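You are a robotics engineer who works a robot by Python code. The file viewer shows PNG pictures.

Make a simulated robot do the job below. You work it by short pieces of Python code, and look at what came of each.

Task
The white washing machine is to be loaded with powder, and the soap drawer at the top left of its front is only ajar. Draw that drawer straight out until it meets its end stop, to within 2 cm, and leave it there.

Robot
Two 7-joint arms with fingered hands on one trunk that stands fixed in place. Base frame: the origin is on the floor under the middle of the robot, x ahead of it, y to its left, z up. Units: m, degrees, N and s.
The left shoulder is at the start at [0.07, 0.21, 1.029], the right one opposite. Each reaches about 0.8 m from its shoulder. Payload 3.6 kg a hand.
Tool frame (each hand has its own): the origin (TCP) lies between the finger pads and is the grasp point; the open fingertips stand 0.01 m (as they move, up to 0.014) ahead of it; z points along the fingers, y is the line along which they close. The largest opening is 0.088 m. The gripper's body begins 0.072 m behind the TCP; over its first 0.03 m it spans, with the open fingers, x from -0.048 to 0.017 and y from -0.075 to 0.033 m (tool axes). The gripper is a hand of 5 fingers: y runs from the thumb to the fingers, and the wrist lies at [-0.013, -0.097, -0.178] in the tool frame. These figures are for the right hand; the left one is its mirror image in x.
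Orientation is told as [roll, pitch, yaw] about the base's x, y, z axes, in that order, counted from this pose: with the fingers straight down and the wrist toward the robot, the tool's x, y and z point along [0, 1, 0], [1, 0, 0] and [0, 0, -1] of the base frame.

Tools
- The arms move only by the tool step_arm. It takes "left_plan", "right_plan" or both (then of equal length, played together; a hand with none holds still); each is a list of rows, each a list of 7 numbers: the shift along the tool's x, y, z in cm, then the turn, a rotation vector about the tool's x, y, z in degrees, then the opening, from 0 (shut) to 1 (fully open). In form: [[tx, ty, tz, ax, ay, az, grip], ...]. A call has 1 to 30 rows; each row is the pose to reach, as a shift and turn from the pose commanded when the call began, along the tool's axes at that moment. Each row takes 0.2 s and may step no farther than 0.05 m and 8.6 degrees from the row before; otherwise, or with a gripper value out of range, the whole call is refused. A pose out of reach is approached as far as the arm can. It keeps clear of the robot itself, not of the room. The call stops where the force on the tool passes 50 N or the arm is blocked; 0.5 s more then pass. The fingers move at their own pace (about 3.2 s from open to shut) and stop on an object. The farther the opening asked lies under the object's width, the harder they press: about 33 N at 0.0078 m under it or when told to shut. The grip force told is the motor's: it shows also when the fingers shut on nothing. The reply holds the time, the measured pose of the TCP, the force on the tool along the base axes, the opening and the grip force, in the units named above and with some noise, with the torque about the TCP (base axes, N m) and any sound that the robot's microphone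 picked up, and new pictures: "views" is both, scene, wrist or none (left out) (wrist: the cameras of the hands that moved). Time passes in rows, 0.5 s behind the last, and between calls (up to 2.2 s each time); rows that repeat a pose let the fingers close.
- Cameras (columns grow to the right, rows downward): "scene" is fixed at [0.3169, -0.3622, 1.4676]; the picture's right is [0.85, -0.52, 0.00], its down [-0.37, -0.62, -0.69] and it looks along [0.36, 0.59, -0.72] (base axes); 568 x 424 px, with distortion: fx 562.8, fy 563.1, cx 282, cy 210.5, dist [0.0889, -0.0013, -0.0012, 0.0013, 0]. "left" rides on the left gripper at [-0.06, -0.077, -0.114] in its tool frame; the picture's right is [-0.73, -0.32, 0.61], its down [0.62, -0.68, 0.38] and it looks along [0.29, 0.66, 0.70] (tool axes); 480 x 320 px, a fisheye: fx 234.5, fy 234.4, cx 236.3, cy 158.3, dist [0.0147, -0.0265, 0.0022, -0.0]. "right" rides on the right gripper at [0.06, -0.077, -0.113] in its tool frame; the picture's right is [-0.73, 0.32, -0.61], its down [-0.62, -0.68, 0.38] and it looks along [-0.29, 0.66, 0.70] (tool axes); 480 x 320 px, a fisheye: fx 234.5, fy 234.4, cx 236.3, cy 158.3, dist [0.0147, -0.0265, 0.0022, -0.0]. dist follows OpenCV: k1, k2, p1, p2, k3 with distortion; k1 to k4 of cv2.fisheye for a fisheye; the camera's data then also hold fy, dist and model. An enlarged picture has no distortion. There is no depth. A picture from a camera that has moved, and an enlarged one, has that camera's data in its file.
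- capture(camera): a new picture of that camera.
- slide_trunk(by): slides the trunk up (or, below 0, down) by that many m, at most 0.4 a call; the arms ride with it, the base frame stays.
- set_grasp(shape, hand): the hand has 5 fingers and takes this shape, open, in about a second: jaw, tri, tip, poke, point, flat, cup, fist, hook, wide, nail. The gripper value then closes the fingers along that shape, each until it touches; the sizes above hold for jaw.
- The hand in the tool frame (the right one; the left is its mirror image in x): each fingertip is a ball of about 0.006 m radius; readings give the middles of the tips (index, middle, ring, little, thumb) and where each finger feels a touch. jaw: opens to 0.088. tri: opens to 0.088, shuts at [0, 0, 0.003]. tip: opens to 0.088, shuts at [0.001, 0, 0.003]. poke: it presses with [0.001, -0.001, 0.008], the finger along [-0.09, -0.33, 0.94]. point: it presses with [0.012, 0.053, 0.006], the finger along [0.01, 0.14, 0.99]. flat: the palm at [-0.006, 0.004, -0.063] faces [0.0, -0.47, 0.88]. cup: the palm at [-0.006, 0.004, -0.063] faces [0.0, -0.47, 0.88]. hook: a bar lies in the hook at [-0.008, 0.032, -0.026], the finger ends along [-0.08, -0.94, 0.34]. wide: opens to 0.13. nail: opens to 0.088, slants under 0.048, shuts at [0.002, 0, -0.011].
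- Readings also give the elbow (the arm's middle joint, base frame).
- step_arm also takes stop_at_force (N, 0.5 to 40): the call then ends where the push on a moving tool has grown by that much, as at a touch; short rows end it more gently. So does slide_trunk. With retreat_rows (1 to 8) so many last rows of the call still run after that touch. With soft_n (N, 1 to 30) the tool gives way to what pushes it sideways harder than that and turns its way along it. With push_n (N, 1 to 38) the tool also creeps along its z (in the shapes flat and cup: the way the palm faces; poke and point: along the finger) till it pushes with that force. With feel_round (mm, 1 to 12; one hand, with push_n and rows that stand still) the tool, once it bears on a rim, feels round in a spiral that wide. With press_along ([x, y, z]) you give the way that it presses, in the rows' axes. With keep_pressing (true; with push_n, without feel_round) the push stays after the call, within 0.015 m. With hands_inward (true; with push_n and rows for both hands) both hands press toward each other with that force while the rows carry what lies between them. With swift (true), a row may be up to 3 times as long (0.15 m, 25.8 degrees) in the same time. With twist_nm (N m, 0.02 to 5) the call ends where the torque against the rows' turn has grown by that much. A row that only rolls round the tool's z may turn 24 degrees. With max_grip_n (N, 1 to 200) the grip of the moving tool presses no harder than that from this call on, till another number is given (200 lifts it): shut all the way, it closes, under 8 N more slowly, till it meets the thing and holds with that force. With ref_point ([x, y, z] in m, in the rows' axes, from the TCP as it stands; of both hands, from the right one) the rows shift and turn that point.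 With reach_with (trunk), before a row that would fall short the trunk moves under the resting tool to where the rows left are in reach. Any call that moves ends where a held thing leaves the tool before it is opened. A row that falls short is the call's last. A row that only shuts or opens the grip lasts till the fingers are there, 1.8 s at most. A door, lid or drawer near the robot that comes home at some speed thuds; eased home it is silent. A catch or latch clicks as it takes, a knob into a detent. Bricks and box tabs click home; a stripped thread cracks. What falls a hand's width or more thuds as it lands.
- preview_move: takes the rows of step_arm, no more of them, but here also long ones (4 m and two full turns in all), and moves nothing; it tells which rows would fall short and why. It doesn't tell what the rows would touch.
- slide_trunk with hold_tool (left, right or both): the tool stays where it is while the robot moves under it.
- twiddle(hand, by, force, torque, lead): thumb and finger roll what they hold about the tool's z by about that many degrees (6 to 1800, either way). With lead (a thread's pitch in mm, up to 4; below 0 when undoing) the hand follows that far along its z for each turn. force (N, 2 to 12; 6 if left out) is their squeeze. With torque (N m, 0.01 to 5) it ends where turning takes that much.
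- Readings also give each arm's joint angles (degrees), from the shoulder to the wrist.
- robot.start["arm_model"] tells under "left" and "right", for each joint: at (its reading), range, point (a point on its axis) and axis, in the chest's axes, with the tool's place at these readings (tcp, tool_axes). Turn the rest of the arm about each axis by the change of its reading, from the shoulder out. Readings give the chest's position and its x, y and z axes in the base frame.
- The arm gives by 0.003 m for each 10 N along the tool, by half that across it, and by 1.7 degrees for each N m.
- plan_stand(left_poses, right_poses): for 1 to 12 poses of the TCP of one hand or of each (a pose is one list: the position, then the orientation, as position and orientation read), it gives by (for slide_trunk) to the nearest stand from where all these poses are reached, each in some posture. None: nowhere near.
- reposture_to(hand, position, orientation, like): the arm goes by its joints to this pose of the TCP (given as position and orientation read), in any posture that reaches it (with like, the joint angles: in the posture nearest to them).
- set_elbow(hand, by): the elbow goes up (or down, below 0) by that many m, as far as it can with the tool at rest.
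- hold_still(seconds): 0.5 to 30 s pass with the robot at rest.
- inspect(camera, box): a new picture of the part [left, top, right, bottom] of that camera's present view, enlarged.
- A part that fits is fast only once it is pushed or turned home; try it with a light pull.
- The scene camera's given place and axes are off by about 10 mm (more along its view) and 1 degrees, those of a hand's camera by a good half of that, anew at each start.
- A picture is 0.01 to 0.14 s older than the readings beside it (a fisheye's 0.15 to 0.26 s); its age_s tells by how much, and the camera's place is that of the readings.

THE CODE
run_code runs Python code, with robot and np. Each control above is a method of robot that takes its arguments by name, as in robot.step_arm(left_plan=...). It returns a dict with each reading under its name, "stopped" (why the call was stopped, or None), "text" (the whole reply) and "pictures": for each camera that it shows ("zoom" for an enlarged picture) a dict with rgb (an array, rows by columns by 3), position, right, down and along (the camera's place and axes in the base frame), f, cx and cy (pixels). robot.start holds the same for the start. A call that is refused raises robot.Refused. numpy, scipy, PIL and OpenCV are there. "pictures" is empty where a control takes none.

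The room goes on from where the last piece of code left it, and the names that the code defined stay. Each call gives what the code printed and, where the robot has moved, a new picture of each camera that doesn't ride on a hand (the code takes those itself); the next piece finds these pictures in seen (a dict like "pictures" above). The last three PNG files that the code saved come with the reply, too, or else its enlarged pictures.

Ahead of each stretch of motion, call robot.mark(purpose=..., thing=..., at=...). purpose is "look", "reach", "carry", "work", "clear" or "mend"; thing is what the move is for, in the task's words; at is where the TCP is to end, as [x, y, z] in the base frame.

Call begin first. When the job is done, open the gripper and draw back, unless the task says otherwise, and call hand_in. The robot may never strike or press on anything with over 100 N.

Request:
begin()

```text
The code runs in /workdir/runs/start0.
time: 0.0
left_position: [0.46, 0.1996, 0.9804]
left_orientation: [0.0, -0.1, 0.0]
left_contact_force: [0.4, -0.4, -0.5]
left_ft_torque: [0.03, -0.02, -0.01]
left_gripper_width: 0.0877
left_grip_force: 0.1
left_shape: jaw
left_fingertips: [[-0.0048, 0.0494, 0.002], [0.0093, 0.0503, 0.0029], [0.023, 0.0504, 0.0003], [0.035, 0.0476, -0.0161], [0.0003, -0.0501, 0.0011]]
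left_joint angles: [-23.5, 130.5, 39.7, 127.2, 89.5, -57.6, 69.5]
left_elbow: [0.1759, 0.4288, 1.2174]
right_position: [0.5467, -0.2143, 0.924]
right_orientation: [0.1, 0.2, 0.0]
right_contact_force: [0.6, -0.4, -0.7]
right_ft_torque: [0.02, 0.01, -0.01]
right_gripper_width: 0.0877
right_grip_force: 0.1
right_shape: jaw
right_fingertips: [[0.0051, 0.0492, 0.0017], [-0.009, 0.0496, 0.003], [-0.0233, 0.05, -0.0003], [-0.0364, 0.0476, -0.0158], [-0.0001, -0.0493, 0.001]]
right_joint angles: [91.3, 55.8, -77.8, 111.7, -114.9, 80.9, -124.2]
right_elbow: [0.2651, -0.4474, 1.0421]
trunk travel left (down, up): [-0.565, 0.375]
chest position: [0.0018, -0.0, 1.0285]
chest axes: [[1.0, -0.0002, -0.0025], [0.0002, 1.0, 0.0001], [0.0025, -0.0001, 1.0]]
at 0 s; pictures: scene
```

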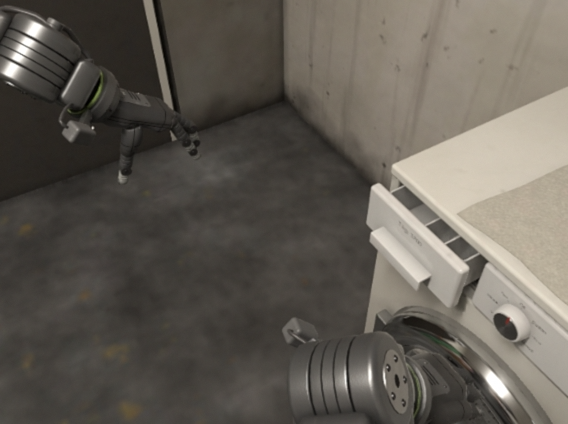

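```python
from PIL import Image
import json
print({k:v for k,v in robot.start.items() if k not in('pictures','text')})
def sv(p,n,s=1):
    im=Image.fromarray(np.asarray(p['rgb']).astype(np.uint8))
    if s!=1: im=im.resize((int(im.width*s),int(im.height*s)),Image.LANCZOS)
    im.save(n)
def meta(p): return {k:v for k,v in p.items() if k!='rgb'}
S0=robot.capture(camera='scene')['pictures']['scene']
Z0=robot.inspect(camera='scene',box=[350,160,510,320])['pictures']['zoom']
L0=robot.capture(camera='left')['pictures']['left']
R0=robot.capture(camera='right')['pictures']['right']
for p in (S0,Z0,L0,R0): print(meta(p),p['rgb'].shape)
sv(Z0,'z0.png');sv(L0,'l0.png',2);sv(R0,'r0.png',2)
```

```text
{'stopped': None, 'time': 0.0, 'left_position': [0.46, 0.1996, 0.9804], 'left_orientation': [0.0, -0.1, 0.0], 'left_contact_force': [0.4, -0.4, -0.5], 'left_ft_torque': [0.03, -0.02, -0.01], 'left_gripper_width': 0.0877, 'left_grip_force': 0.1, 'left_shape': 'jaw', 'left_fingertips': [[-0.0048, 0.0494, 0.002], [0.0093, 0.0503, 0.0029], [0.023, 0.0504, 0.0003], [0.035, 0.0476, -0.0161], [0.0003, -0.0501, 0.0011]], 'left_joint angles': [-23.5, 130.5, 39.7, 127.2, 89.5, -57.6, 69.5], 'left_elbow': [0.1759, 0.4288, 1.2174], 'right_position': [0.5467, -0.2143, 0.924], 'right_orientation': [0.1, 0.2, 0.0], 'right_contact_force': [0.6, -0.4, -0.7], 'right_ft_torque': [0.02, 0.01, -0.01], 'right_gripper_width': 0.0877, 'right_grip_force': 0.1, 'right_shape': 'jaw', 'right_fingertips': [[0.0051, 0.0492, 0.0017], [-0.009, 0.0496, 0.003], [-0.0233, 0.05, -0.0003], [-0.0364, 0.0476, -0.0158], [-0.0001, -0.0493, 0.001]], 'right_joint angles': [91.3, 55.8, -77.8, 111.7, -114.9, 80.9, -124.2], 'right_elbow': [0.2651, -0.4474, 1.0421], 'trunk travel left (down, up)': [-0.565, 0.375], 'chest position':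 [0.0018, -0.0, 1.0285], 'chest axes': [[1.0, -0.0002, -0.0025], [0.0002, 1.0, 0.0001], [0.0025, -0.0001, 1.0]], 'arm_model': {'left': {'at': [-23.49, 130.52, 39.69, 127.17, 89.54, -57.55, 69.49], 'range': [[-66.0, 170.0], [-23.0, 147.0], [-147.0, 147.0], [2.0, 144.0], [-164.0, 164.0], [-81.0, 81.0], [-172.0, 172.0]], 'point': [[0.0675, 0.1424, 0.0003], [0.0675, 0.2104, 0.0003], [0.0912, 0.2803, 0.0552], [0.1726, 0.4315, 0.1874], [0.2467, 0.3682, 0.1806], [0.3577, 0.2118, 0.1314], [0.391, 0.2118, 0.0876]], 'axis': [[0.0, -1.0, 0.0001], [0.9181, 0.0, -0.3963], [-0.2575, -0.7602, -0.5965], [0.3545, 0.4999, -0.7902], [-0.5607, 0.7899, 0.2482], [-0.7454, -0.351, -0.5668], [-0.6051, -0.0005, 0.7961]], 'slides': [False, False, False, False, False, False, False], 'tcp': [0.4553, 0.1992, -0.046], 'tool_axes': [[-0.0008, 1.0, 0.0], [1.0, 0.0008, 0.0042], [0.0042, 0.0, -1.0]]}, 'right': {'at': [91.34, 55.82, -77.79, 111.66, -114.86, 80.89, -124.23], 'range': [[-66.0, 170.0], [-23.0, 147.0], [-147.0, 147.0], [2.0, 144.0], [-164.0, 164.0], [-81.0, 81.0], [-172.0, 172.0]], 'point': [[0.0675, -0.1423, 0.0003], [0.0675, -0.2102, 0.0003], [0.1191, -0.2864, 0.0017], [0.2631, -0.448, 0.0116], [0.3371, -0.3885, 0.0341], [0.4438, -0.2269, 0.0757], [0.4771, -0.2269, 0.0319]], 'axis': [[0.0, -1.0, 0.0001], [0.0258, -0.0001, -0.9997], [0.5616, -0.8273, 0.0146], [-0.2001, -0.1187, 0.9726], [0.5388, 0.8157, 0.2104], [-0.6584, 0.5636, -0.4989], [0.6042, 0.0005, -0.7968]], 'slides': [False, False, False, False, False, False, False], 'tcp': [0.5413, -0.2142, -0.1018], 'tool_axes': [[0.0007, 1.0, 0.0011], [1.0, -0.0007, 0.003], [0.003, 0.0011, -1.0]]}}}
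{'position': array([ 0.3169, -0.3622,  1.4676]), 'right': array([ 0.855 , -0.5186,  0.    ]), 'down': array([-0.3744, -0.6173, -0.692 ]), 'along': array([ 0.3588,  0.5917, -0.7219]), 'f': 562.8, 'cx': 282.0, 'cy': 210.5, 'fy': 563.1, 'dist': array([ 0.0889, -0.0013, -0.0012,  0.0013,  0.    ]), 'model': 'radial', 'age_s': 0.028} (424, 568, 3)
{'position': array([ 0.3169, -0.3622,  1.4676]), 'right': array([ 0.855 , -0.5186,  0.    ]), 'down': array([-0.3744, -0.6173, -0.692 ]), 'along': array([ 0.3588,  0.5917, -0.7219]), 'f': 1487.4, 'cx': -102.1, 'cy': 133.0, 'age_s': 0.028} (421, 568, 3)
{'position': array([0.3832, 0.1384, 1.0936]), 'right': array([-0.3222, -0.7267, -0.6066]), 'down': array([-0.6823,  0.6225, -0.3835]), 'along': array([ 0.6563,  0.2903, -0.6964]), 'f': 234.5, 'cx': 236.3, 'cy': 158.3, 'fy': 234.4, 'dist': array([ 0.0147, -0.0265,  0.0022, -0.    ]), 'model': 'fisheye', 'age_s': 0.216} (320, 480, 3)
{'position': array([ 0.47  , -0.1537,  1.0381]), 'right': array([ 0.3229, -0.7286,  0.6041]), 'down': array([-0.6835, -0.621 , -0.3837]), 'along': array([ 0.6547, -0.2889, -0.6985]), 'f': 234.5, 'cx': 236.3, 'cy': 158.3, 'fy': 234.4, 'dist': array([ 0.0147, -0.0265,  0.0022, -0.    ]), 'model': 'fisheye', 'age_s': 0.229} (320, 480, 3)
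at 0 s; pictures: z0.png, l0.png, r0.png
```

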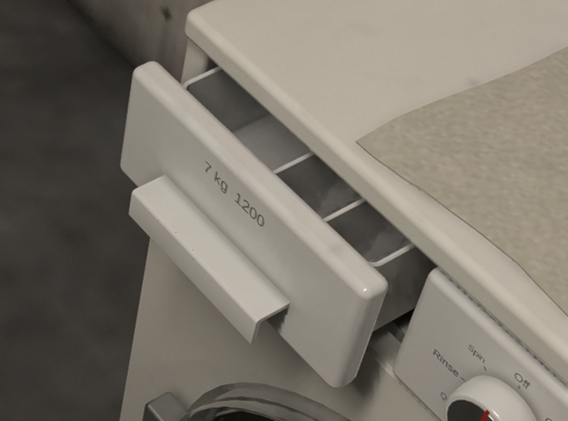

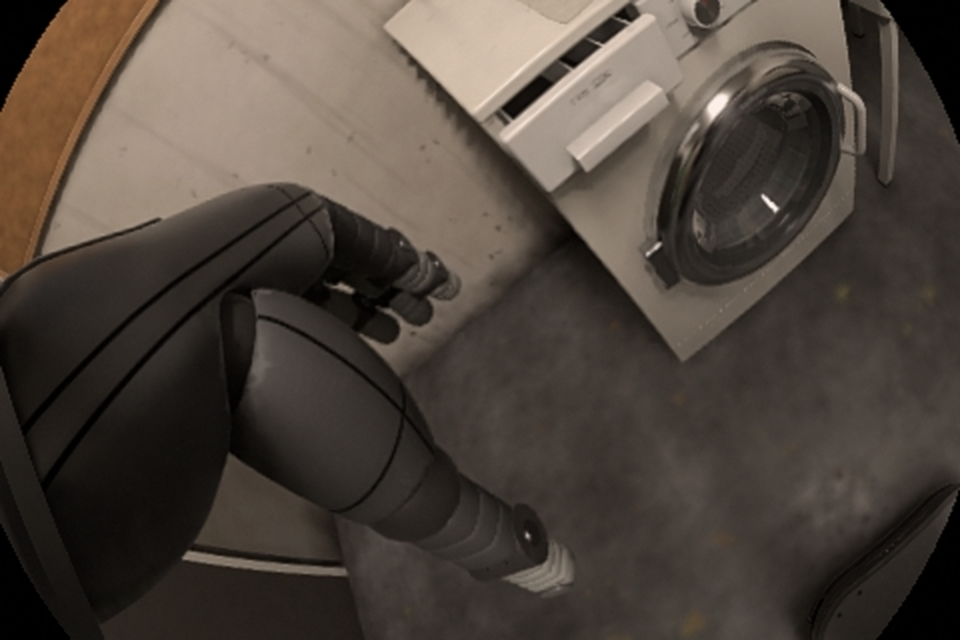

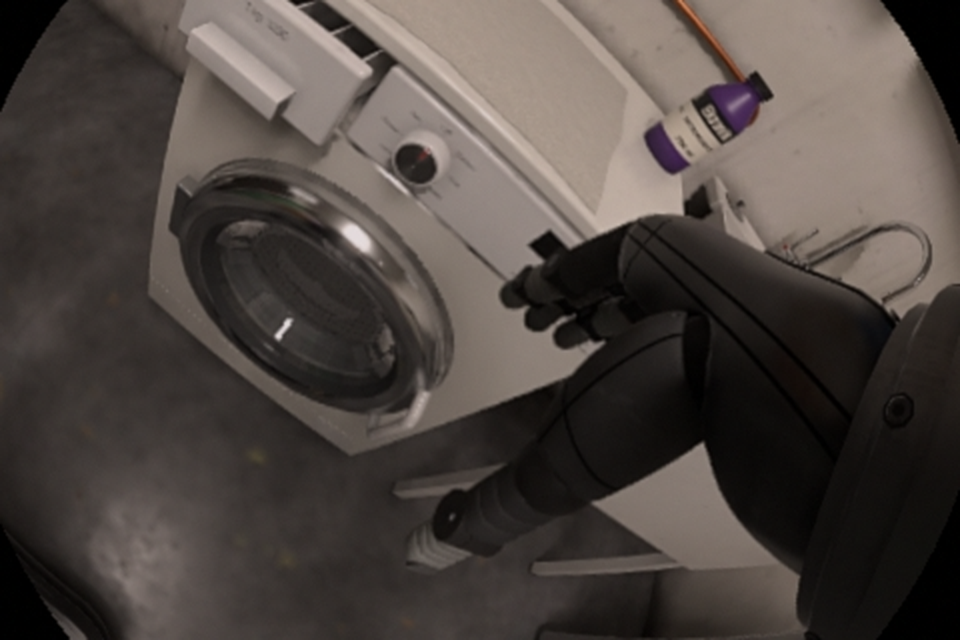

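```python
ZS=robot.inspect(camera='scene',box=[355,200,475,310])['pictures']['zoom']
ZL=robot.inspect(camera='left',box=[240,0,360,110])['pictures']['zoom']
ZR=robot.inspect(camera='right',box=[80,0,200,90])['pictures']['zoom']
for p in (ZS,ZL,ZR): print(meta(p),p['rgb'].shape)
sv(ZS,'zs.png',2);sv(ZL,'zl.png',2);sv(ZR,'zr.png',2)
```

```text
{'position': array([ 0.3169, -0.3622,  1.4676]), 'right': array([ 0.855 , -0.5186,  0.    ]), 'down': array([-0.3744, -0.6173, -0.692 ]), 'along': array([ 0.3588,  0.5917, -0.7219]), 'f': 2163.3, 'cx': -222.3, 'cy': 40.2, 'age_s': 0.028} (421, 568, 3)
{'position': array([0.3832, 0.1384, 1.0936]), 'right': array([-0.3222, -0.7267, -0.6066]), 'down': array([-0.6823,  0.6225, -0.3835]), 'along': array([ 0.6563,  0.2903, -0.6964]), 'f': 680.5, 'cx': -8.8, 'cy': 621.9, 'age_s': 0.216} (480, 480, 3)
{'position': array([ 0.47  , -0.1537,  1.0381]), 'right': array([ 0.3229, -0.7286,  0.6041]), 'down': array([-0.6835, -0.621 , -0.3837]), 'along': array([ 0.6547, -0.2889, -0.6985]), 'f': 575.7, 'cx': 572.1, 'cy': 616.8, 'age_s': 0.229} (480, 480, 3)
at 0 s; pictures: zs.png, zl.png, zr.png
```

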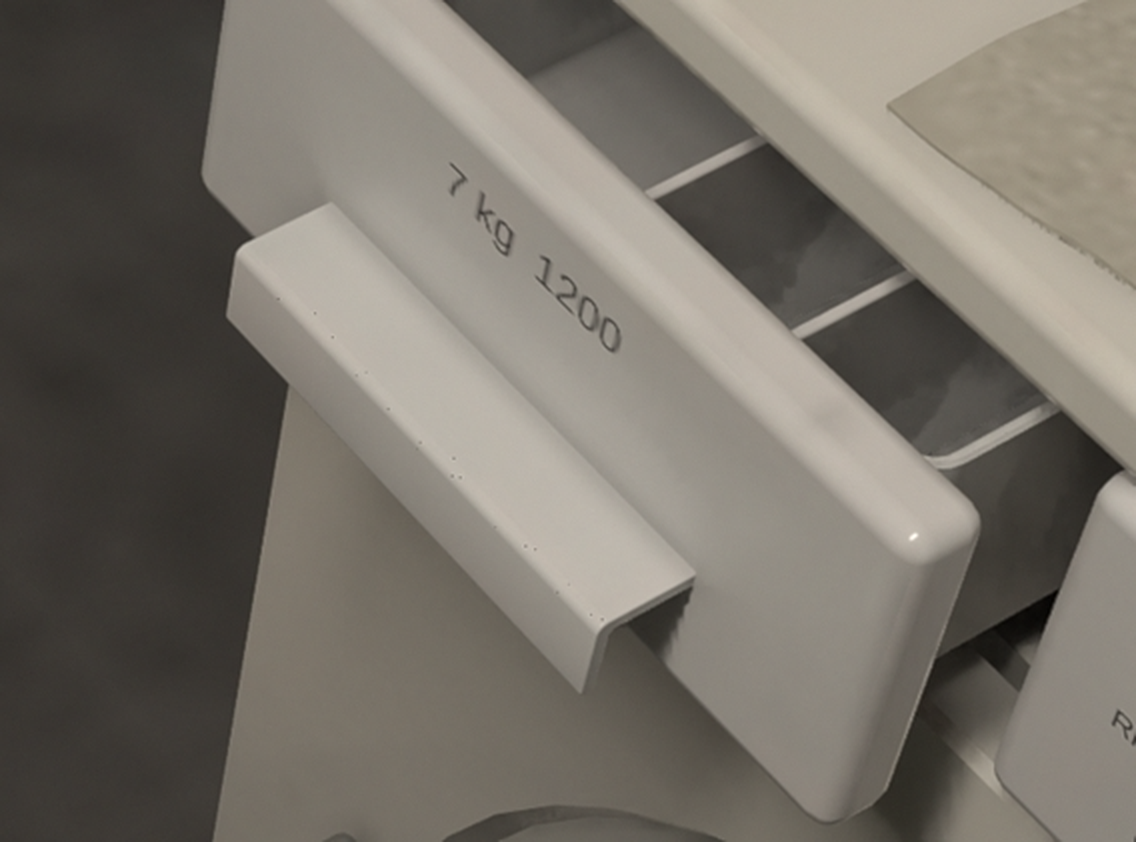

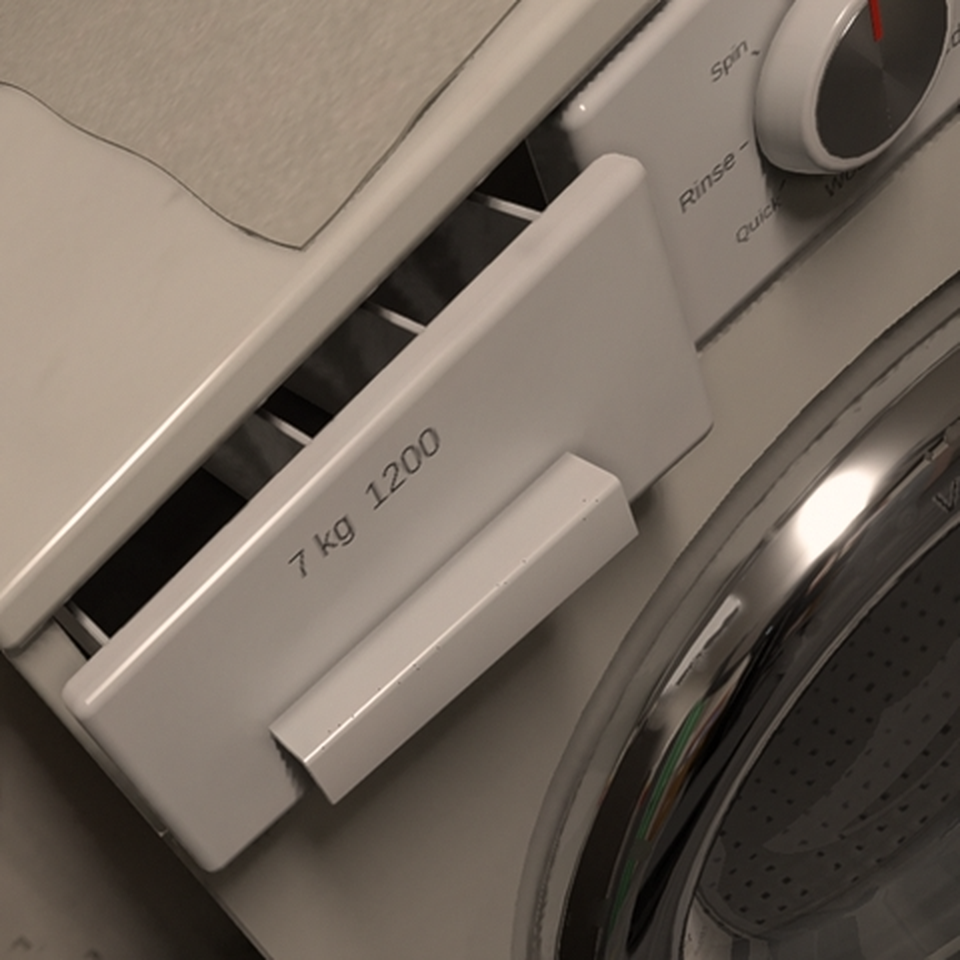

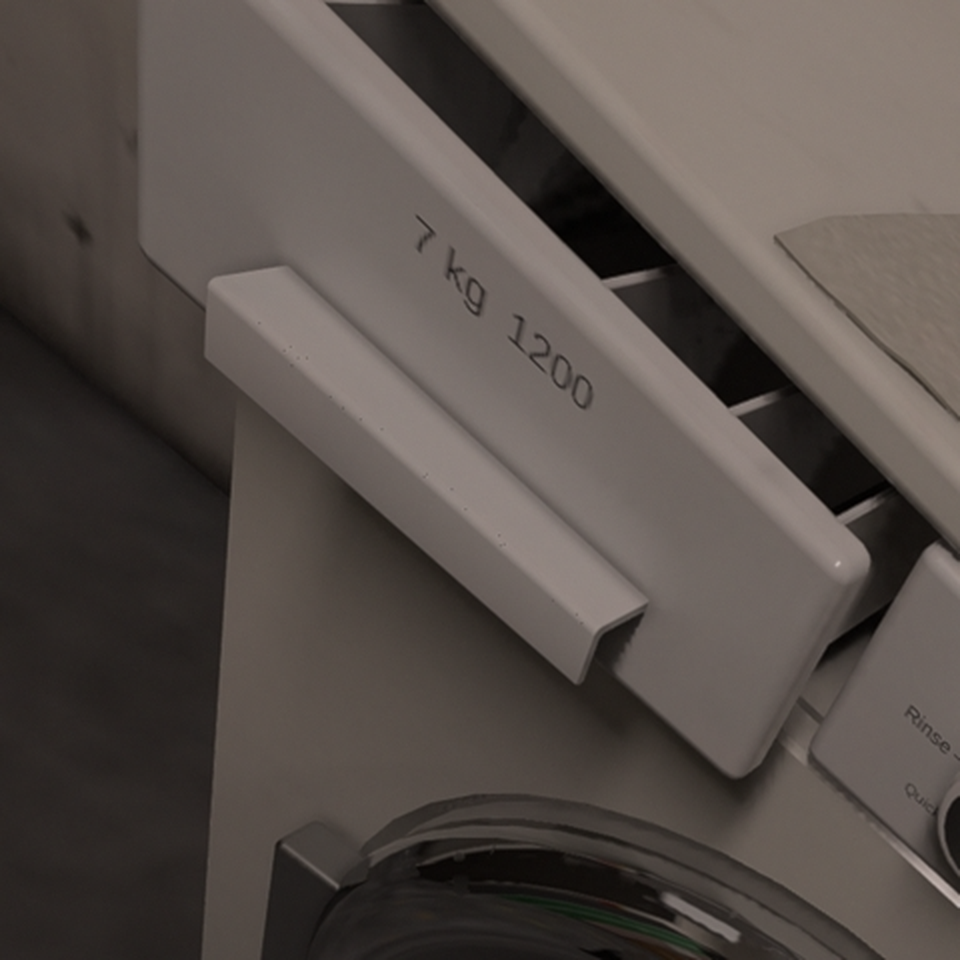

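```python
np.set_printoptions(precision=4,suppress=True)
def ray(p,u,v,s=2):
    u=(u+.5)/s-.5; v=(v+.5)/s-.5
    d=p['right']*(u-p['cx'])/p['f']+p['down']*(v-p['cy'])/p['f']+p['along']
    return np.array(p['position']),d/np.linalg.norm(d)
def tri(rs):
    A=np.zeros((3,3));b=np.zeros(3)
    for o,d in rs:
        M=np.eye(3)-np.outer(d,d);A+=M;b+=M@o
    x=np.linalg.solve(A,b)
    return x,[round(1000*np.linalg.norm(np.cross(x-o,d)),1) for o,d in rs]
pts={
'h_backL':[(331,202),(270,729),(286,266)],
'h_backR':[(696,574),(570,452),(648,601)],
'h_frontL':[(238,251),(306,765),(209,282)],
'h_frontR':[(601,630),(620,481),(596,631)],
'h_lowL':[(226,317),(334,804),(205,357)],
'h_lowR':[(581,692),(637,533),(579,684)],
'seven':[(468,177),(301,551),(436,231)],
'cloth':[(888,105),(302,249),(775,237)],
'p_lowL':[(203,180),(212,872),(141,248)],
'p_lowR':[(828,824),(712,430),(738,779)],
}
P={}
for k,v in pts.items():
    rs=[ray(p,*uv) for p,uv in zip((ZS,ZL,ZR),v)]
    P[k],e=tri(rs)
    print(k,P[k],e,tri(rs[1:]))
```

```text
h_backL [0.7859 0.0917 0.7727] [np.float64(2.7), np.float64(1.6), np.float64(3.0)] (array([0.782 , 0.0921, 0.7755]), [np.float64(1.4), np.float64(1.4)])
h_backR [ 0.7825 -0.0282  0.7754] [np.float64(2.8), np.float64(2.4), np.float64(3.0)] (array([ 0.7767, -0.0271,  0.779 ]), [np.float64(1.2), np.float64(1.2)])
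h_frontL [0.7609 0.0919 0.7713] [np.float64(2.8), np.float64(1.9), np.float64(3.1)] (array([0.7574, 0.0923, 0.774 ]), [np.float64(1.7), np.float64(1.7)])
h_frontR [ 0.7581 -0.0281  0.7738] [np.float64(2.9), np.float64(2.7), np.float64(3.1)] (array([ 0.7527, -0.027 ,  0.7774]), [np.float64(1.6), np.float64(1.6)])
h_lowL [0.7606 0.0919 0.7498] [np.float64(2.8), np.float64(1.9), np.float64(3.2)] (array([0.7569, 0.0922, 0.7528]), [np.float64(1.7), np.float64(1.7)])
h_lowR [ 0.7585 -0.0279  0.7524] [np.float64(2.4), np.float64(2.5), np.float64(2.7)] (array([ 0.7539, -0.027 ,  0.7556]), [np.float64(1.6), np.float64(1.6)])
seven [0.7846 0.0536 0.8169] [np.float64(2.2), np.float64(1.0), np.float64(2.4)] (array([0.7815, 0.0542, 0.819 ]), [np.float64(0.9), np.float64(0.9)])
cloth [ 0.8355 -0.0016  0.8595] [np.float64(1.7), np.float64(0.5), np.float64(2.1)] (array([ 0.8318, -0.001 ,  0.8612]), [np.float64(0.4), np.float64(0.4)])
p_lowL [0.7902 0.1368 0.7369] [np.float64(3.3), np.float64(1.1), np.float64(3.2)] (array([0.7869, 0.1373, 0.7401]), [np.float64(1.2), np.float64(1.2)])
p_lowR [ 0.7873 -0.0725  0.7391] [np.float64(2.6), np.float64(3.5), np.float64(2.9)] (array([ 0.7815, -0.0712,  0.743 ]), [np.float64(2.2), np.float64(2.2)])
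at 0 s; pictures: none, as the robot has not moved
```

```python
ZS2=robot.inspect(camera='scene',box=[350,70,568,360])['pictures']['zoom']
ZL2=robot.inspect(camera='left',box=[280,60,440,200])['pictures']['zoom']
ZR2=robot.inspect(camera='right',box=[130,0,330,150])['pictures']['zoom']
sv(ZS2,'zs.png',2);sv(ZL2,'zl.png',2);sv(ZR2,'zr.png',2)
for pit in (-90,-80):
  for yaw in (0,-10):
    print(pit,yaw,'L',robot.plan_stand(left_poses=[[0.768,0.025,0.764,0,pit,yaw],[0.70,0.025,0.764,0,pit,yaw],[0.58,0.03,0.764,0,pit,yaw]])['text'])
    print(pit,yaw,'R',robot.plan_stand(right_poses=[[0.768,0.035,0.764,0,pit,-yaw],[0.70,0.035,0.764,0,pit,-yaw],[0.58,0.04,0.764,0,pit,-yaw]])['text'])
```

```text
-90 0 L by: -0.3
-90 0 R by: None
-90 -10 L by: -0.3
-90 -10 R by: -0.3
-80 0 L by: -0.3
-80 0 R by: -0.3
-80 -10 L by: -0.3
-80 -10 R by: -0.3
at 0 s; pictures: scene, zs.png, zl.png, zr.png
```

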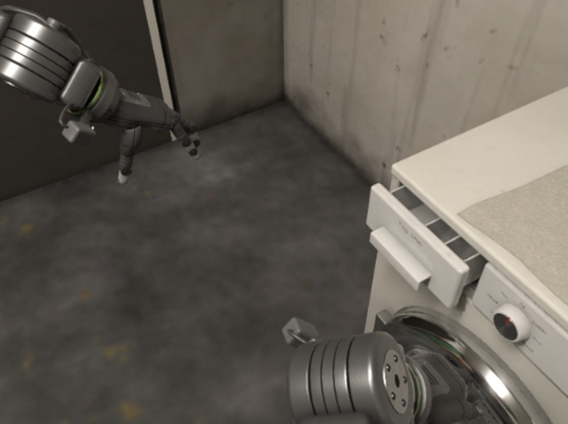

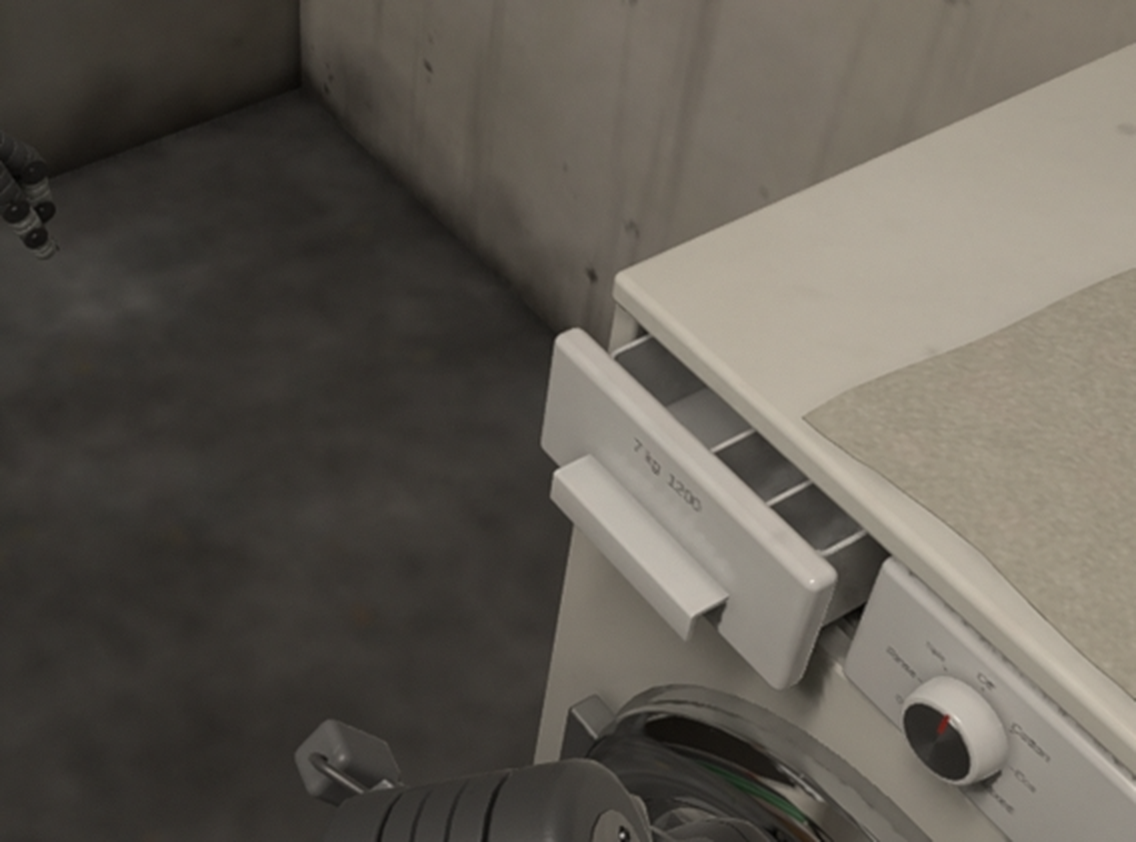

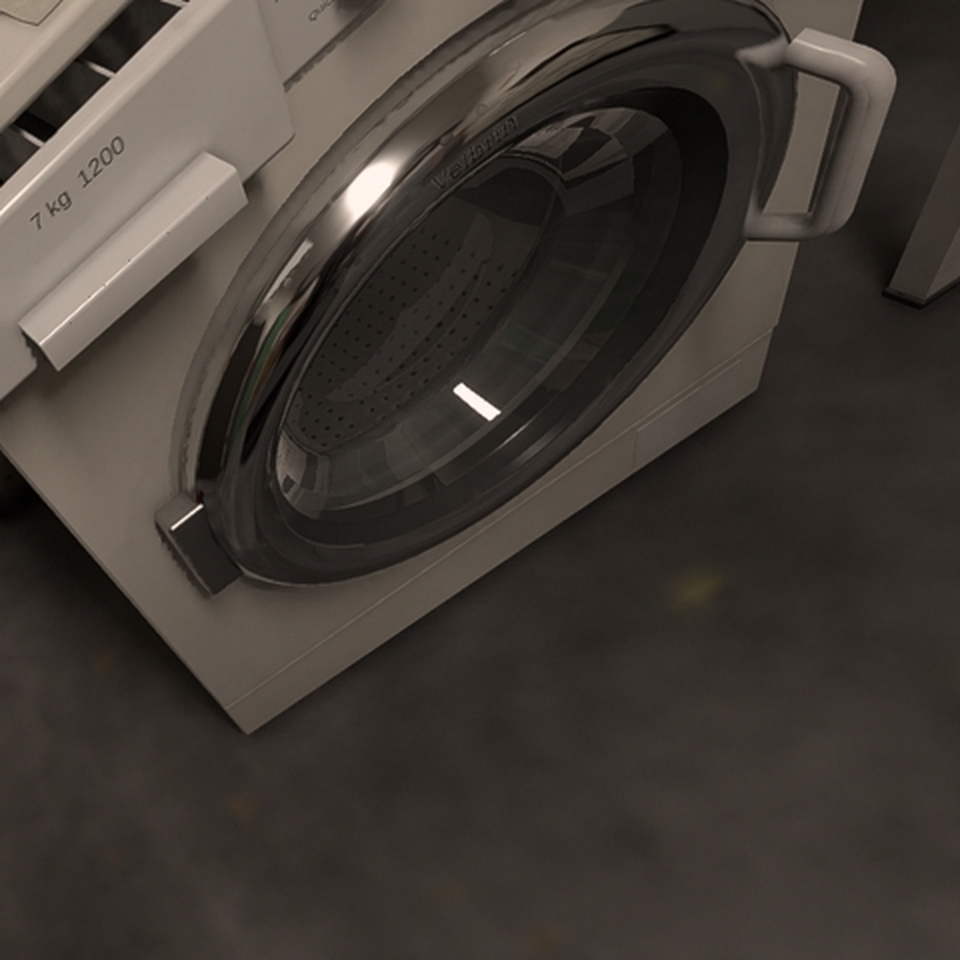

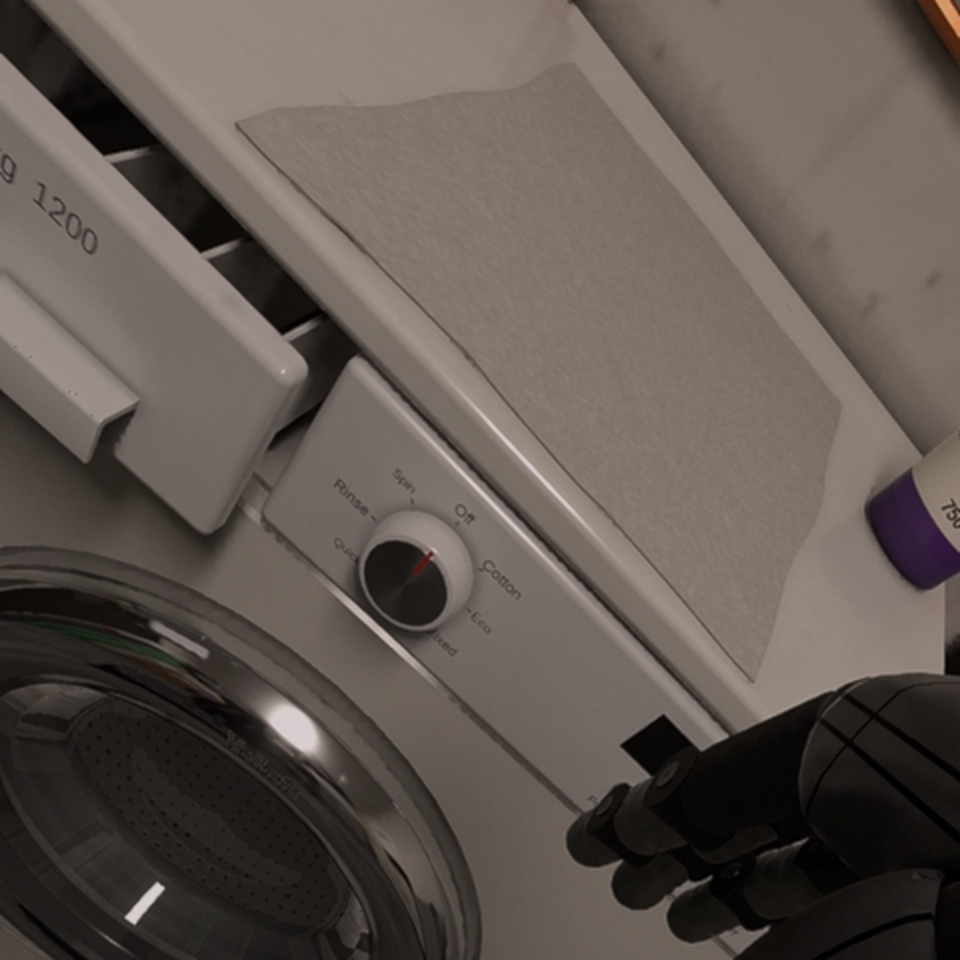

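```python
def onz(p,u,v,z,s=2):
    o,d=ray(p,u,v,s); return o+d*(z-o[2])/d[2]
def hd(a,b): d=b-a; return a,b,np.degrees(np.arctan2(d[1],d[0]))
print(hd(onz(ZS2,622,270,.857),onz(ZS2,1135,43,.857)))
print(hd(onz(ZS2,1135,772,.838),onz(ZS2,618,303,.838)))
print(hd(onz(ZL2,758,388,0),onz(ZL2,248,734,0)))
print(hd(onz(ZR2,725,728,.838),onz(ZR2,30,0,.838)))
for pit in (-90,-80,-70,-60,-45,-30,-15,0):
  for yaw in (0,-15):
    print(pit,yaw,[robot.plan_stand(left_poses=[[x,0.025,0.764,0,pit,yaw]])['text'] for x in (0.768,0.70,0.58)])
```

```text
(array([0.8318, 0.1349, 0.857 ]), array([1.2593, 0.1362, 0.857 ]), np.float64(0.1719229633965693))
(array([ 0.8294, -0.2247,  0.838 ]), array([0.8281, 0.1296, 0.838 ]), np.float64(90.20689491620763))
(array([ 0.8382, -0.4677,  0.    ]), array([0.8404, 0.1441, 0.    ]), np.float64(89.79393071898151))
(array([ 0.8194, -0.2996,  0.838 ]), array([0.8292, 0.0755, 0.838 ]), np.float64(88.49673259084159))
-90 0 ['by: -0.3', 'by: -0.3', 'by: -0.1']
-90 -15 ['by: -0.3', 'by: -0.3', 'by: -0.1']
-80 0 ['by: -0.3', 'by: -0.3', 'by: -0.1']
-80 -15 ['by: -0.3', 'by: -0.2', 'by: 0.0']
-70 0 ['by: -0.3', 'by: -0.2', 'by: 0.0']
-70 -15 ['by: -0.3', 'by: -0.2', 'by: 0.0']
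-60 0 ['by: -0.2', 'by: -0.2', 'by: 0.0']
-60 -15 ['by: -0.2', 'by: -0.1', 'by: 0.0']
-45 0 ['by: -0.2', 'by: -0.1', 'by: 0.0']
-45 -15 ['by: -0.2', 'by: -0.1', 'by: 0.0']
-30 0 ['by: -0.1', 'by: -0.1', 'by: 0.0']
-30 -15 ['by: -0.1', 'by: -0.1', 'by: 0.0']
-15 0 ['by: None', 'by: -0.1', 'by: 0.0']
-15 -15 ['by: None', 'by: -0.1', 'by: 0.0']
0 0 ['by: None', 'by: -0.1', 'by: 0.0']
0 -15 ['by: None', 'by: -0.1', 'by: 0.0']
at 0 s; pictures: scene
```

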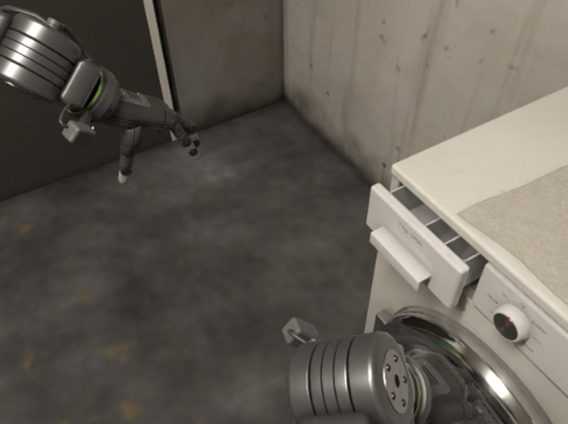

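```python
from scipy.spatial.transform import Rotation as Rot, Slerp
B=np.array([[0,1,0],[1,0,0],[0,0,-1.]]).T
def RM(o): return Rot.from_euler('xyz',o,degrees=True).as_matrix()@B
def rows(p0,o0,p1,o1,g0,g1,n,ease=True):
    R0_=RM(o0);R1=RM(o1)
    dp=R0_.T@(np.array(p1)-np.array(p0))*100
    rv=Rot.from_matrix(R0_.T@R1).as_rotvec(degrees=True)
    out=[]
    for i in range(1,n+1):
        t=i/n
        s=(0.5*t+0.5*(3*t*t-2*t**3)) if ease else t
        out.append([float(v) for v in (*(dp*s),*(rv*s),g0+(g1-g0)*t)])
    return out
st=robot.start
for dz in (0.25,0.3):
  for pit in (-90,-85):
    pl=rows(st['left_position'],st['left_orientation'],[0.70,0.032,0.764+dz],[0,pit,0],1,.7,15)
    pl+=rows(st['left_position'],st['left_orientation'],[0.775,0.032,0.764+dz],[0,pit,0],1,.7,1)
    pl+=rows(st['left_position'],st['left_orientation'],[0.52,0.032,0.764+dz],[0,pit,0],1,.7,1)
    print(dz,pit,robot.preview_move(left_plan=pl)['text'])
```

```text
0.25 -90 left hand would fall short: row 10, 11, 12, 13, 14, 15, 16, 17 (row 10: joint 1, 2, 6 at its end (1 is at the shoulder); short by 0.014 m and 4.0 degrees; another posture of the arm reaches the last pose; with reach_with the robot looks for a place from which the rows are in reach)
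left fingertips at the last pose, as now bent (base frame): [[0.521, 0.027, 1.064], [0.522, 0.041, 1.065], [0.519, 0.055, 1.065], [0.503, 0.068, 1.063], [0.52, 0.032, 0.965]]
0.25 -85 left hand would fall short: row 10, 11, 12, 13, 14, 15, 16, 17 (row 10: joint 1, 2 at its end (1 is at the shoulder); short by 0.011 m and 3.0 degrees; another posture of the arm reaches the last pose; with reach_with the robot looks for a place from which the rows are in reach)
left fingertips at the last pose, as now bent (base frame): [[0.526, 0.027, 1.063], [0.527, 0.041, 1.064], [0.524, 0.055, 1.064], [0.508, 0.068, 1.064], [0.516, 0.032, 0.965]]
0.3 -90 left hand would fall short: row 10, 11, 12, 13, 14, 15, 16, 17 (row 10: joint 1, 2, 6 at its end (1 is at the shoulder); short by 0.004 m and 1.0 degrees; another posture of the arm reaches the last pose; with reach_with the robot looks for a place from which the rows are in reach)
left fingertips at the last pose, as now bent (base frame): [[0.521, 0.027, 1.114], [0.522, 0.041, 1.115], [0.519, 0.055, 1.115], [0.503, 0.068, 1.113], [0.52, 0.032, 1.015]]
0.3 -85 left hand would fall short: row 11, 12, 13, 14, 15, 16, 17 (row 11: joint 1, 2 at its end (1 is at the shoulder); short by 0.023 m and 6.0 degrees; another posture of the arm reaches the last pose; with reach_with the robot looks for a place from which the rows are in reach)
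left fingertips at the last pose, as now bent (base frame): [[0.526, 0.027, 1.113], [0.527, 0.041, 1.114], [0.524, 0.055, 1.114], [0.508, 0.068, 1.114], [0.516, 0.032, 1.015]]
at 0 s; pictures: scene
```

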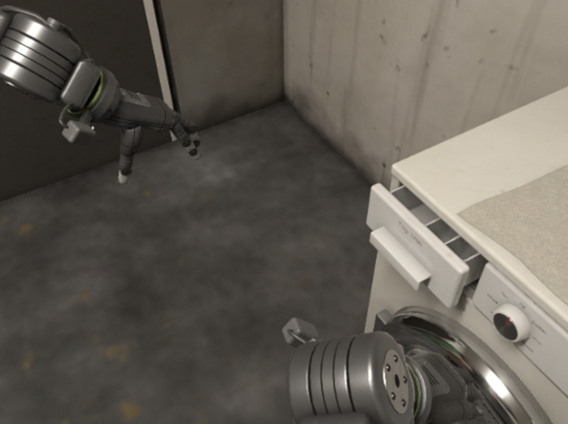

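```python
for dz in (0.3,):
  for pit in (-90,-85,-80):
   for yaw in (0,10):
    a=(st['right_position'],st['right_orientation'])
    pl=rows(*a,[0.70,0.025,0.764+dz],[0,pit,yaw],1,.7,15)
    for x in (0.765,0.775,0.7,0.65,0.6,0.55,0.5):
        pl+=rows(*a,[x,0.025,0.764+dz],[0,pit,yaw],1,.7,1)
    print(dz,pit,yaw,robot.preview_move(right_plan=pl)['text'].split('\n')[0])
AM=st['arm_model']
def fk(h,q,pts=False):
    m=AM[h];R=np.eye(3);t=np.zeros(3);J=[]
    for i in range(7):
        a=np.array(m['axis'][i]);a/=np.linalg.norm(a);p=np.array(m['point'][i])
        J.append(R@p+t)
        Ri=Rot.from_rotvec(a*np.radians(q[i]-m['at'][i])).as_matrix()
        t=R@(p-Ri@p)+t;R=R@Ri
    out=(R@np.array(m['tcp'])+t,R@np.array(m['tool_axes']).T)
    return out+(J,) if pts else out
from scipy.optimize import least_squares
def ik(h,p,o,q0,chest,w=1e-4):
    rg=np.array(AM[h]['range']);Rt=RM(o);pt=np.array(p)-chest
    q0=np.clip(q0,rg[:,0]+1,rg[:,1]-1)
    def f(q):
        x,R=fk(h,q)
        return np.r_[(x-pt)*10,Rot.from_matrix(R@Rt.T).as_rotvec()*2,w*(q-q0)]
    r=least_squares(f,q0,bounds=(rg[:,0],rg[:,1]),max_nfev=60)
    return r.x,np.linalg.norm(r.fun[:6])
rng=np.random.default_rng(0)
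ch=np.array([0.004,0,0.728])
for h in ('left','right'):
  rg=np.array(AM[h]['range'])
  print(h,AM[h]['at'])
  for i in range(16):
    q0=np.array(AM[h]['at']) if i==0 else rng.uniform(rg[:,0],rg[:,1])
    q,e=ik(h,[0.70,0.03,0.764],[0,-85,0],q0,ch)
    if e<0.01: print(i,q.round(0),(fk(h,q,True)[2][3]+ch))
```

```text
0.3 -90 0 right hand would fall short: row 10, 11, 12, 13, 14, 15, 16, 17, 18, 19, 20, 21, 22 (row 10: joint 3, 5 at its end (1 is at the shoulder); short by 0.007 m and 3.0 degrees; another posture of the arm reaches the last pose; with reach_with the robot looks for a place from which the rows are in reach)
0.3 -90 10 right hand would fall short: row 8, 9, 10, 11, 12, 13, 14, 15, 16, 17, 18, 19, 20, 21, 22 (row 8: joint 5 at its end (1 is at the shoulder); short by 0.014 m and 4.0 degrees; another posture of the arm reaches the last pose; with reach_with the robot looks for a place from which the rows are in reach)
0.3 -85 0 right hand would fall short: row 12, 13, 14, 15, 16, 17, 18, 19, 20, 21, 22 (row 12: joint 3, 5 at its end (1 is at the shoulder); short by 0.02 m and 6.0 degrees; another posture of the arm reaches the last pose; with reach_with the robot looks for a place from which the rows are in reach)
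0.3 -85 10 right hand would fall short: row 9, 10, 11, 12, 13, 14, 15, 16, 17, 18, 19, 20, 21, 22 (row 9: joint 3, 5 at its end (1 is at the shoulder); short by 0.021 m and 6.0 degrees; another posture of the arm reaches the last pose; with reach_with the robot looks for a place from which the rows are in reach)
0.3 -80 0 right hand would fall short: row 13, 14, 15, 16, 17, 18, 19, 20, 21, 22 (row 13: joint 3, 5 at its end (1 is at the shoulder); short by 0.009 m and 3.0 degrees; another posture of the arm reaches the last pose; with reach_with the robot looks for a place from which the rows are in reach)
0.3 -80 10 right hand would fall short: row 10, 11, 12, 13, 14, 15, 16, 17, 18, 19, 20, 21, 22 (row 10: joint 3, 5 at its end (1 is at the shoulder); short by 0.024 m and 7.0 degrees; another posture of the arm reaches the last pose; with reach_with the robot looks for a place from which the rows are in reach)
left [-23.49, 130.52, 39.69, 127.17, 89.54, -57.55, 69.49]
1 [  91.   21. -100.   86.  145.   75.  -69.] [0.3685 0.2923 0.7283]
5 [ 39. -23.  -6.  86. -71.  -9.  49.] [0.2706 0.0879 0.5276]
10 [  39.  -23.   -6.   86.  108.    9. -131.] [0.2706 0.0879 0.5276]
11 [ 55.  10. -48.  86. -61. -46.  83.] [0.3346 0.2451 0.5718]
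12 [ 76.  21. -79.  86. -46. -65. 100.] [0.3615 0.2914 0.6628]
13 [ 42.  -9. -21.  86. -72. -23.  66.] [0.2942 0.1514 0.5237]
right [91.34, 55.82, -77.79, 111.66, -114.86, 80.89, -124.23]
1 [  42.  -23.  -15.   79.   85.   19. -105.] [ 0.2798 -0.0835  0.5399]
3 [  42.  -23.  -15.   79.   85.   19. -105.] [ 0.2798 -0.0835  0.5399]
4 [  99.    8. -112.   78.  -24.  -81.  118.] [ 0.3766 -0.2264  0.7681]
5 [  50.   -6.  -37.   78.  105.   38. -101.] [ 0.3203 -0.1595  0.5538]
7 [  42.  -23.  -15.   78.   85.   19. -105.] [ 0.2798 -0.0835  0.5399]
9 [ 42. -23. -15.  79. -95. -19.  75.] [ 0.2798 -0.0835  0.5399]
10 [ 80.  11. -84.  78. -44. -69. 101.] [ 0.3739 -0.2393  0.6771]
13 [ 42. -23. -15.  79. -95. -19.  75.] [ 0.2798 -0.0835  0.5399]
15 [ 43. -20. -18.  79. -91. -22.  75.] [ 0.2858 -0.0952  0.5391]
at 0 s; pictures: scene
```

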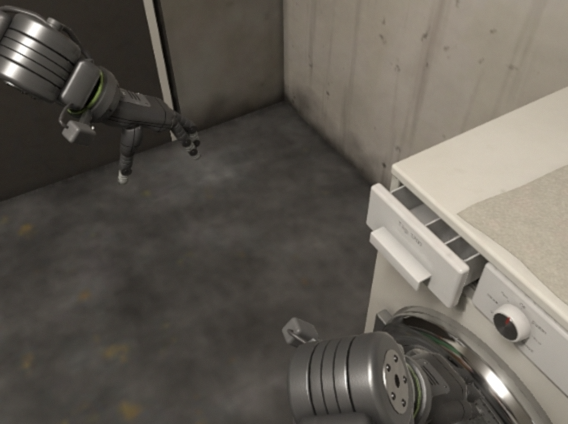

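```python
qs=np.array(AM['left']['at'])
for dz in (0.25,0.3):
  ch=np.array([0.004,0,1.028-dz])
  qg,e=ik('left',[0.69,0.032,0.764],[0,-87,0],np.array([52,12,-45,90,-61,-44,83.]),ch)
  print('dz',dz,qg.round(0),e)
  for t in np.linspace(0,1,11):
    x,R,J=fk('left',qs+(qg-qs)*t,True); print(round(t,1),(x+ch).round(3),R[:,2].round(2),(J[3]+ch).round(2))
  q=qg
  for x in (0.73,0.77,0.7,0.65,0.6,0.55,0.5):
    q,e=ik('left',[x,0.032,0.764],[0,-87,0],q,ch); print(x,q.round(0),round(e,4),(fk('left',q,True)[2][3]+ch).round(2))
```

```text
dz 0.25 [ 49.  11. -49.  86. -73. -47.  93.] 1.528062352880688e-05
0.0 [0.459 0.199 0.732] [ 0.  0. -1.] [0.18 0.43 0.97]
0.1 [0.509 0.293 0.767] [ 0.26 -0.02 -0.97] [0.14 0.47 0.93]
0.2 [0.534 0.386 0.779] [ 0.44  0.01 -0.9 ] [0.11 0.5  0.87]
0.3 [0.546 0.462 0.764] [ 0.57  0.08 -0.82] [0.1  0.52 0.81]
0.4 [0.559 0.508 0.729] [ 0.64  0.14 -0.76] [0.1  0.52 0.75]
0.5 [0.581 0.516 0.686] [ 0.69  0.19 -0.7 ] [0.12 0.5  0.68]
0.6 [0.616 0.484 0.651] [ 0.73  0.21 -0.65] [0.15 0.47 0.63]
0.7 [0.657 0.412 0.636] [ 0.79  0.22 -0.57] [0.2  0.43 0.6 ]
0.8 [0.694 0.307 0.65 ] [ 0.87  0.19 -0.45] [0.24 0.37 0.58]
0.9 [0.711 0.177 0.696] [ 0.95  0.12 -0.28] [0.28 0.31 0.58]
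1.0 [0.69  0.032 0.764] [ 1.   -0.   -0.05] [0.32 0.25 0.59]
0.73 [ 55.   9. -50.  74. -77. -45. 102.] 0.0 [0.33 0.23 0.62]
0.77 [ 61.   5. -53.  58. -83. -44. 114.] 0.0 [0.35 0.21 0.65]
0.7 [ 52.  12. -52.  83. -73. -48.  96.] 0.0 [0.32 0.25 0.6 ]
0.65 [ 46.  15. -52.  97. -69. -52.  87.] 0.0 [0.3  0.27 0.58]
0.6 [ 42.  18. -53. 109. -67. -56.  79.] 0.0 [0.28 0.28 0.57]
0.55 [ 37.  19. -55. 119. -67. -60.  73.] 0.0 [0.27 0.29 0.55]
0.5 [ 33.  20. -57. 128. -69. -64.  67.] 0.0 [0.25 0.29 0.54]
dz 0.3 [ 53.  10. -46.  88. -65. -45.  84.] 3.5099367941552873e-06
0.0 [0.459 0.199 0.682] [ 0.  0. -1.] [0.18 0.43 0.92]
0.1 [0.507 0.289 0.719] [ 0.25 -0.03 -0.97] [0.14 0.47 0.88]
0.2 [0.531 0.378 0.734] [ 0.45  0.   -0.9 ] [0.11 0.5  0.82]
0.3 [0.544 0.451 0.724] [ 0.57  0.05 -0.82] [0.1  0.52 0.76]
0.4 [0.559 0.495 0.694] [ 0.65  0.1  -0.75] [0.1  0.51 0.69]
0.5 [0.584 0.502 0.657] [ 0.7   0.15 -0.69] [0.13 0.5  0.63]
0.6 [0.621 0.469 0.627] [ 0.75  0.17 -0.64] [0.16 0.47 0.59]
0.7 [0.663 0.399 0.619] [ 0.81  0.17 -0.56] [0.2  0.43 0.55]
0.8 [0.699 0.297 0.64 ] [ 0.88  0.15 -0.44] [0.25 0.37 0.54]
0.9 [0.713 0.171 0.691] [ 0.96  0.09 -0.28] [0.29 0.31 0.54]
1.0 [0.69  0.032 0.764] [ 1.   -0.   -0.05] [0.33 0.24 0.56]
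0.73 [ 58.   8. -47.  76. -70. -42.  93.] 0.0 [0.34 0.23 0.58]
0.77 [ 64.   4. -49.  61. -76. -40. 105.] 0.0 [0.36 0.21 0.61]
0.7 [ 56.  11. -49.  86. -65. -46.  87.] 0.0 [0.33 0.25 0.57]
0.65 [ 51.  14. -49.  99. -60. -52.  78.] 0.0 [0.32 0.26 0.55]
0.6 [ 47.  16. -51. 111. -58. -57.  71.] 0.0 [0.3  0.28 0.54]
0.55 [ 43.  18. -52. 122. -58. -62.  65.] 0.0 [0.29 0.28 0.52]
0.5 [ 40.  18. -55. 131. -59. -67.  59.] 0.0 [0.28 0.28 0.51]
at 0 s; pictures: none, as the robot has not moved
```

```python
def show(r,h='left'):
    print({k:r.get(k) for k in r if k in('stopped','time','chest position','sound') or (k.startswith(h) )})
robot.mark(purpose='reach',thing='soap drawer',at=[0.69,0.032,0.764])
r=robot.reposture_to(hand='left',position=[0.69,0.032,1.044],orientation=[0,-85,0],like=[52,11,-47,87,-68,-46,88])
print(r['text'])
if r['stopped'] is None and abs(r['left_position'][0]-0.69)<0.01:
    r=robot.slide_trunk(by=-0.28)
    print(r['text'])
    L1=robot.capture(camera='left')['pictures']['left'];sv(L1,'l1.png',2)
```

```text
Traceback (most recent call last):
  File "code9", line 5, in <module>
    r=robot.reposture_to(hand='left',position=[0.69,0.032,1.044],orientation=[0,-85,0],like=[52,11,-47,87,-68,-46,88])
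Refused: it found no way there; nothing moved
at 0 s; pictures: scene
```

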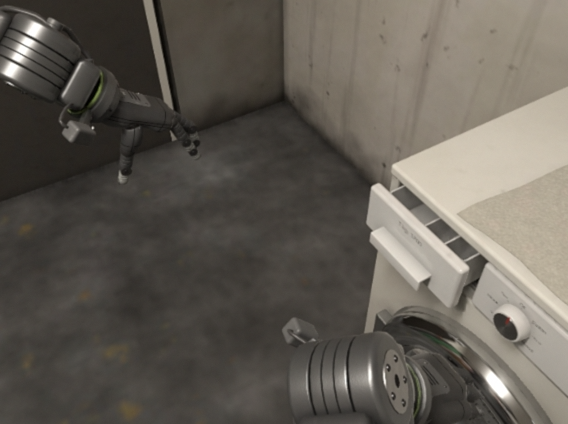

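```python
def to_rows(p0,R0_,poses,gs):
    out=[]
    for (p,R),g in zip(poses,gs):
        out.append([float(v) for v in (*(R0_.T@(np.array(p)-p0)*100),*Rot.from_matrix(R0_.T@R).as_rotvec(degrees=True),g)])
    return out
ch=np.array([0.0047,0,1.0264])
p0=np.array(st['left_position']);Rs=RM(st['left_orientation'])
qg,e=ik('left',[0.69,0.032,1.044],[0,-85,0],np.array([52,12,-45,90,-61,-44,83.]),ch)
ts=np.linspace(0,1,25)[1:]
jp=[fk('left',qs+(qg-qs)*t) for t in ts]
jp=[(x+ch,R) for x,R in jp]
p1=np.array([0.69,0.032,1.044])
tail=[(np.array([x,0.032,1.044]),RM([0,-85,0])) for x in (0.77,0.65,0.52)]
for k in (1,0.8,0.6,0.4,0.2):
    poses=[((p0+(p1-p0)*t)*(1-k)+k*x,R) for t,(x,R) in zip(ts,jp)]+tail
    r=robot.preview_move(left_plan=to_rows(p0,Rs,poses,[1]*30))
    print(k,r['text'].split('\n')[0])
print(r.keys())
```

```text
1 every row is in reach
0.8 left hand would fall short: row 20, 21, 22, 23, 24, 25, 26, 27 (row 20: joint 1, 2, 6 at its end (1 is at the shoulder); short by 0.017 m and 2.0 degrees; another posture of the arm reaches the last pose; with reach_with the robot looks for a place from which the rows are in reach)
0.6 left hand would fall short: row 19, 20, 21, 22, 23, 24, 25, 26, 27 (row 19: joint 2, 6 at its end (1 is at the shoulder); short by 0.033 m and 4.0 degrees; another posture of the arm reaches the last pose; with reach_with the robot looks for a place from which the rows are in reach)
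0.4 left hand would fall short: row 15, 16, 17, 18, 19, 20, 21, 22, 23, 24, 25, 26, 27 (row 15: joint 2, 6 at its end (1 is at the shoulder); short by 0.017 m and 2.0 degrees; another posture of the arm reaches the last pose; with reach_with the robot looks for a place from which the rows are in reach)
0.2 left hand would fall short: row 11, 12, 13, 14, 15, 16, 17, 18, 19, 20, 21, 22, 23, 24, 25, 26, 27 (row 11: joint 2, 6 at its end (1 is at the shoulder); short by 0.011 m and 3.0 degrees; another posture of the arm reaches the last pose; with reach_with the robot looks for a place from which the rows are in reach)
dict_keys(['stopped', 'text', 'left hand would fall short', 'left fingertips at the last pose, as now bent (base frame)', 'pictures'])
at 0 s; pictures: scene
```

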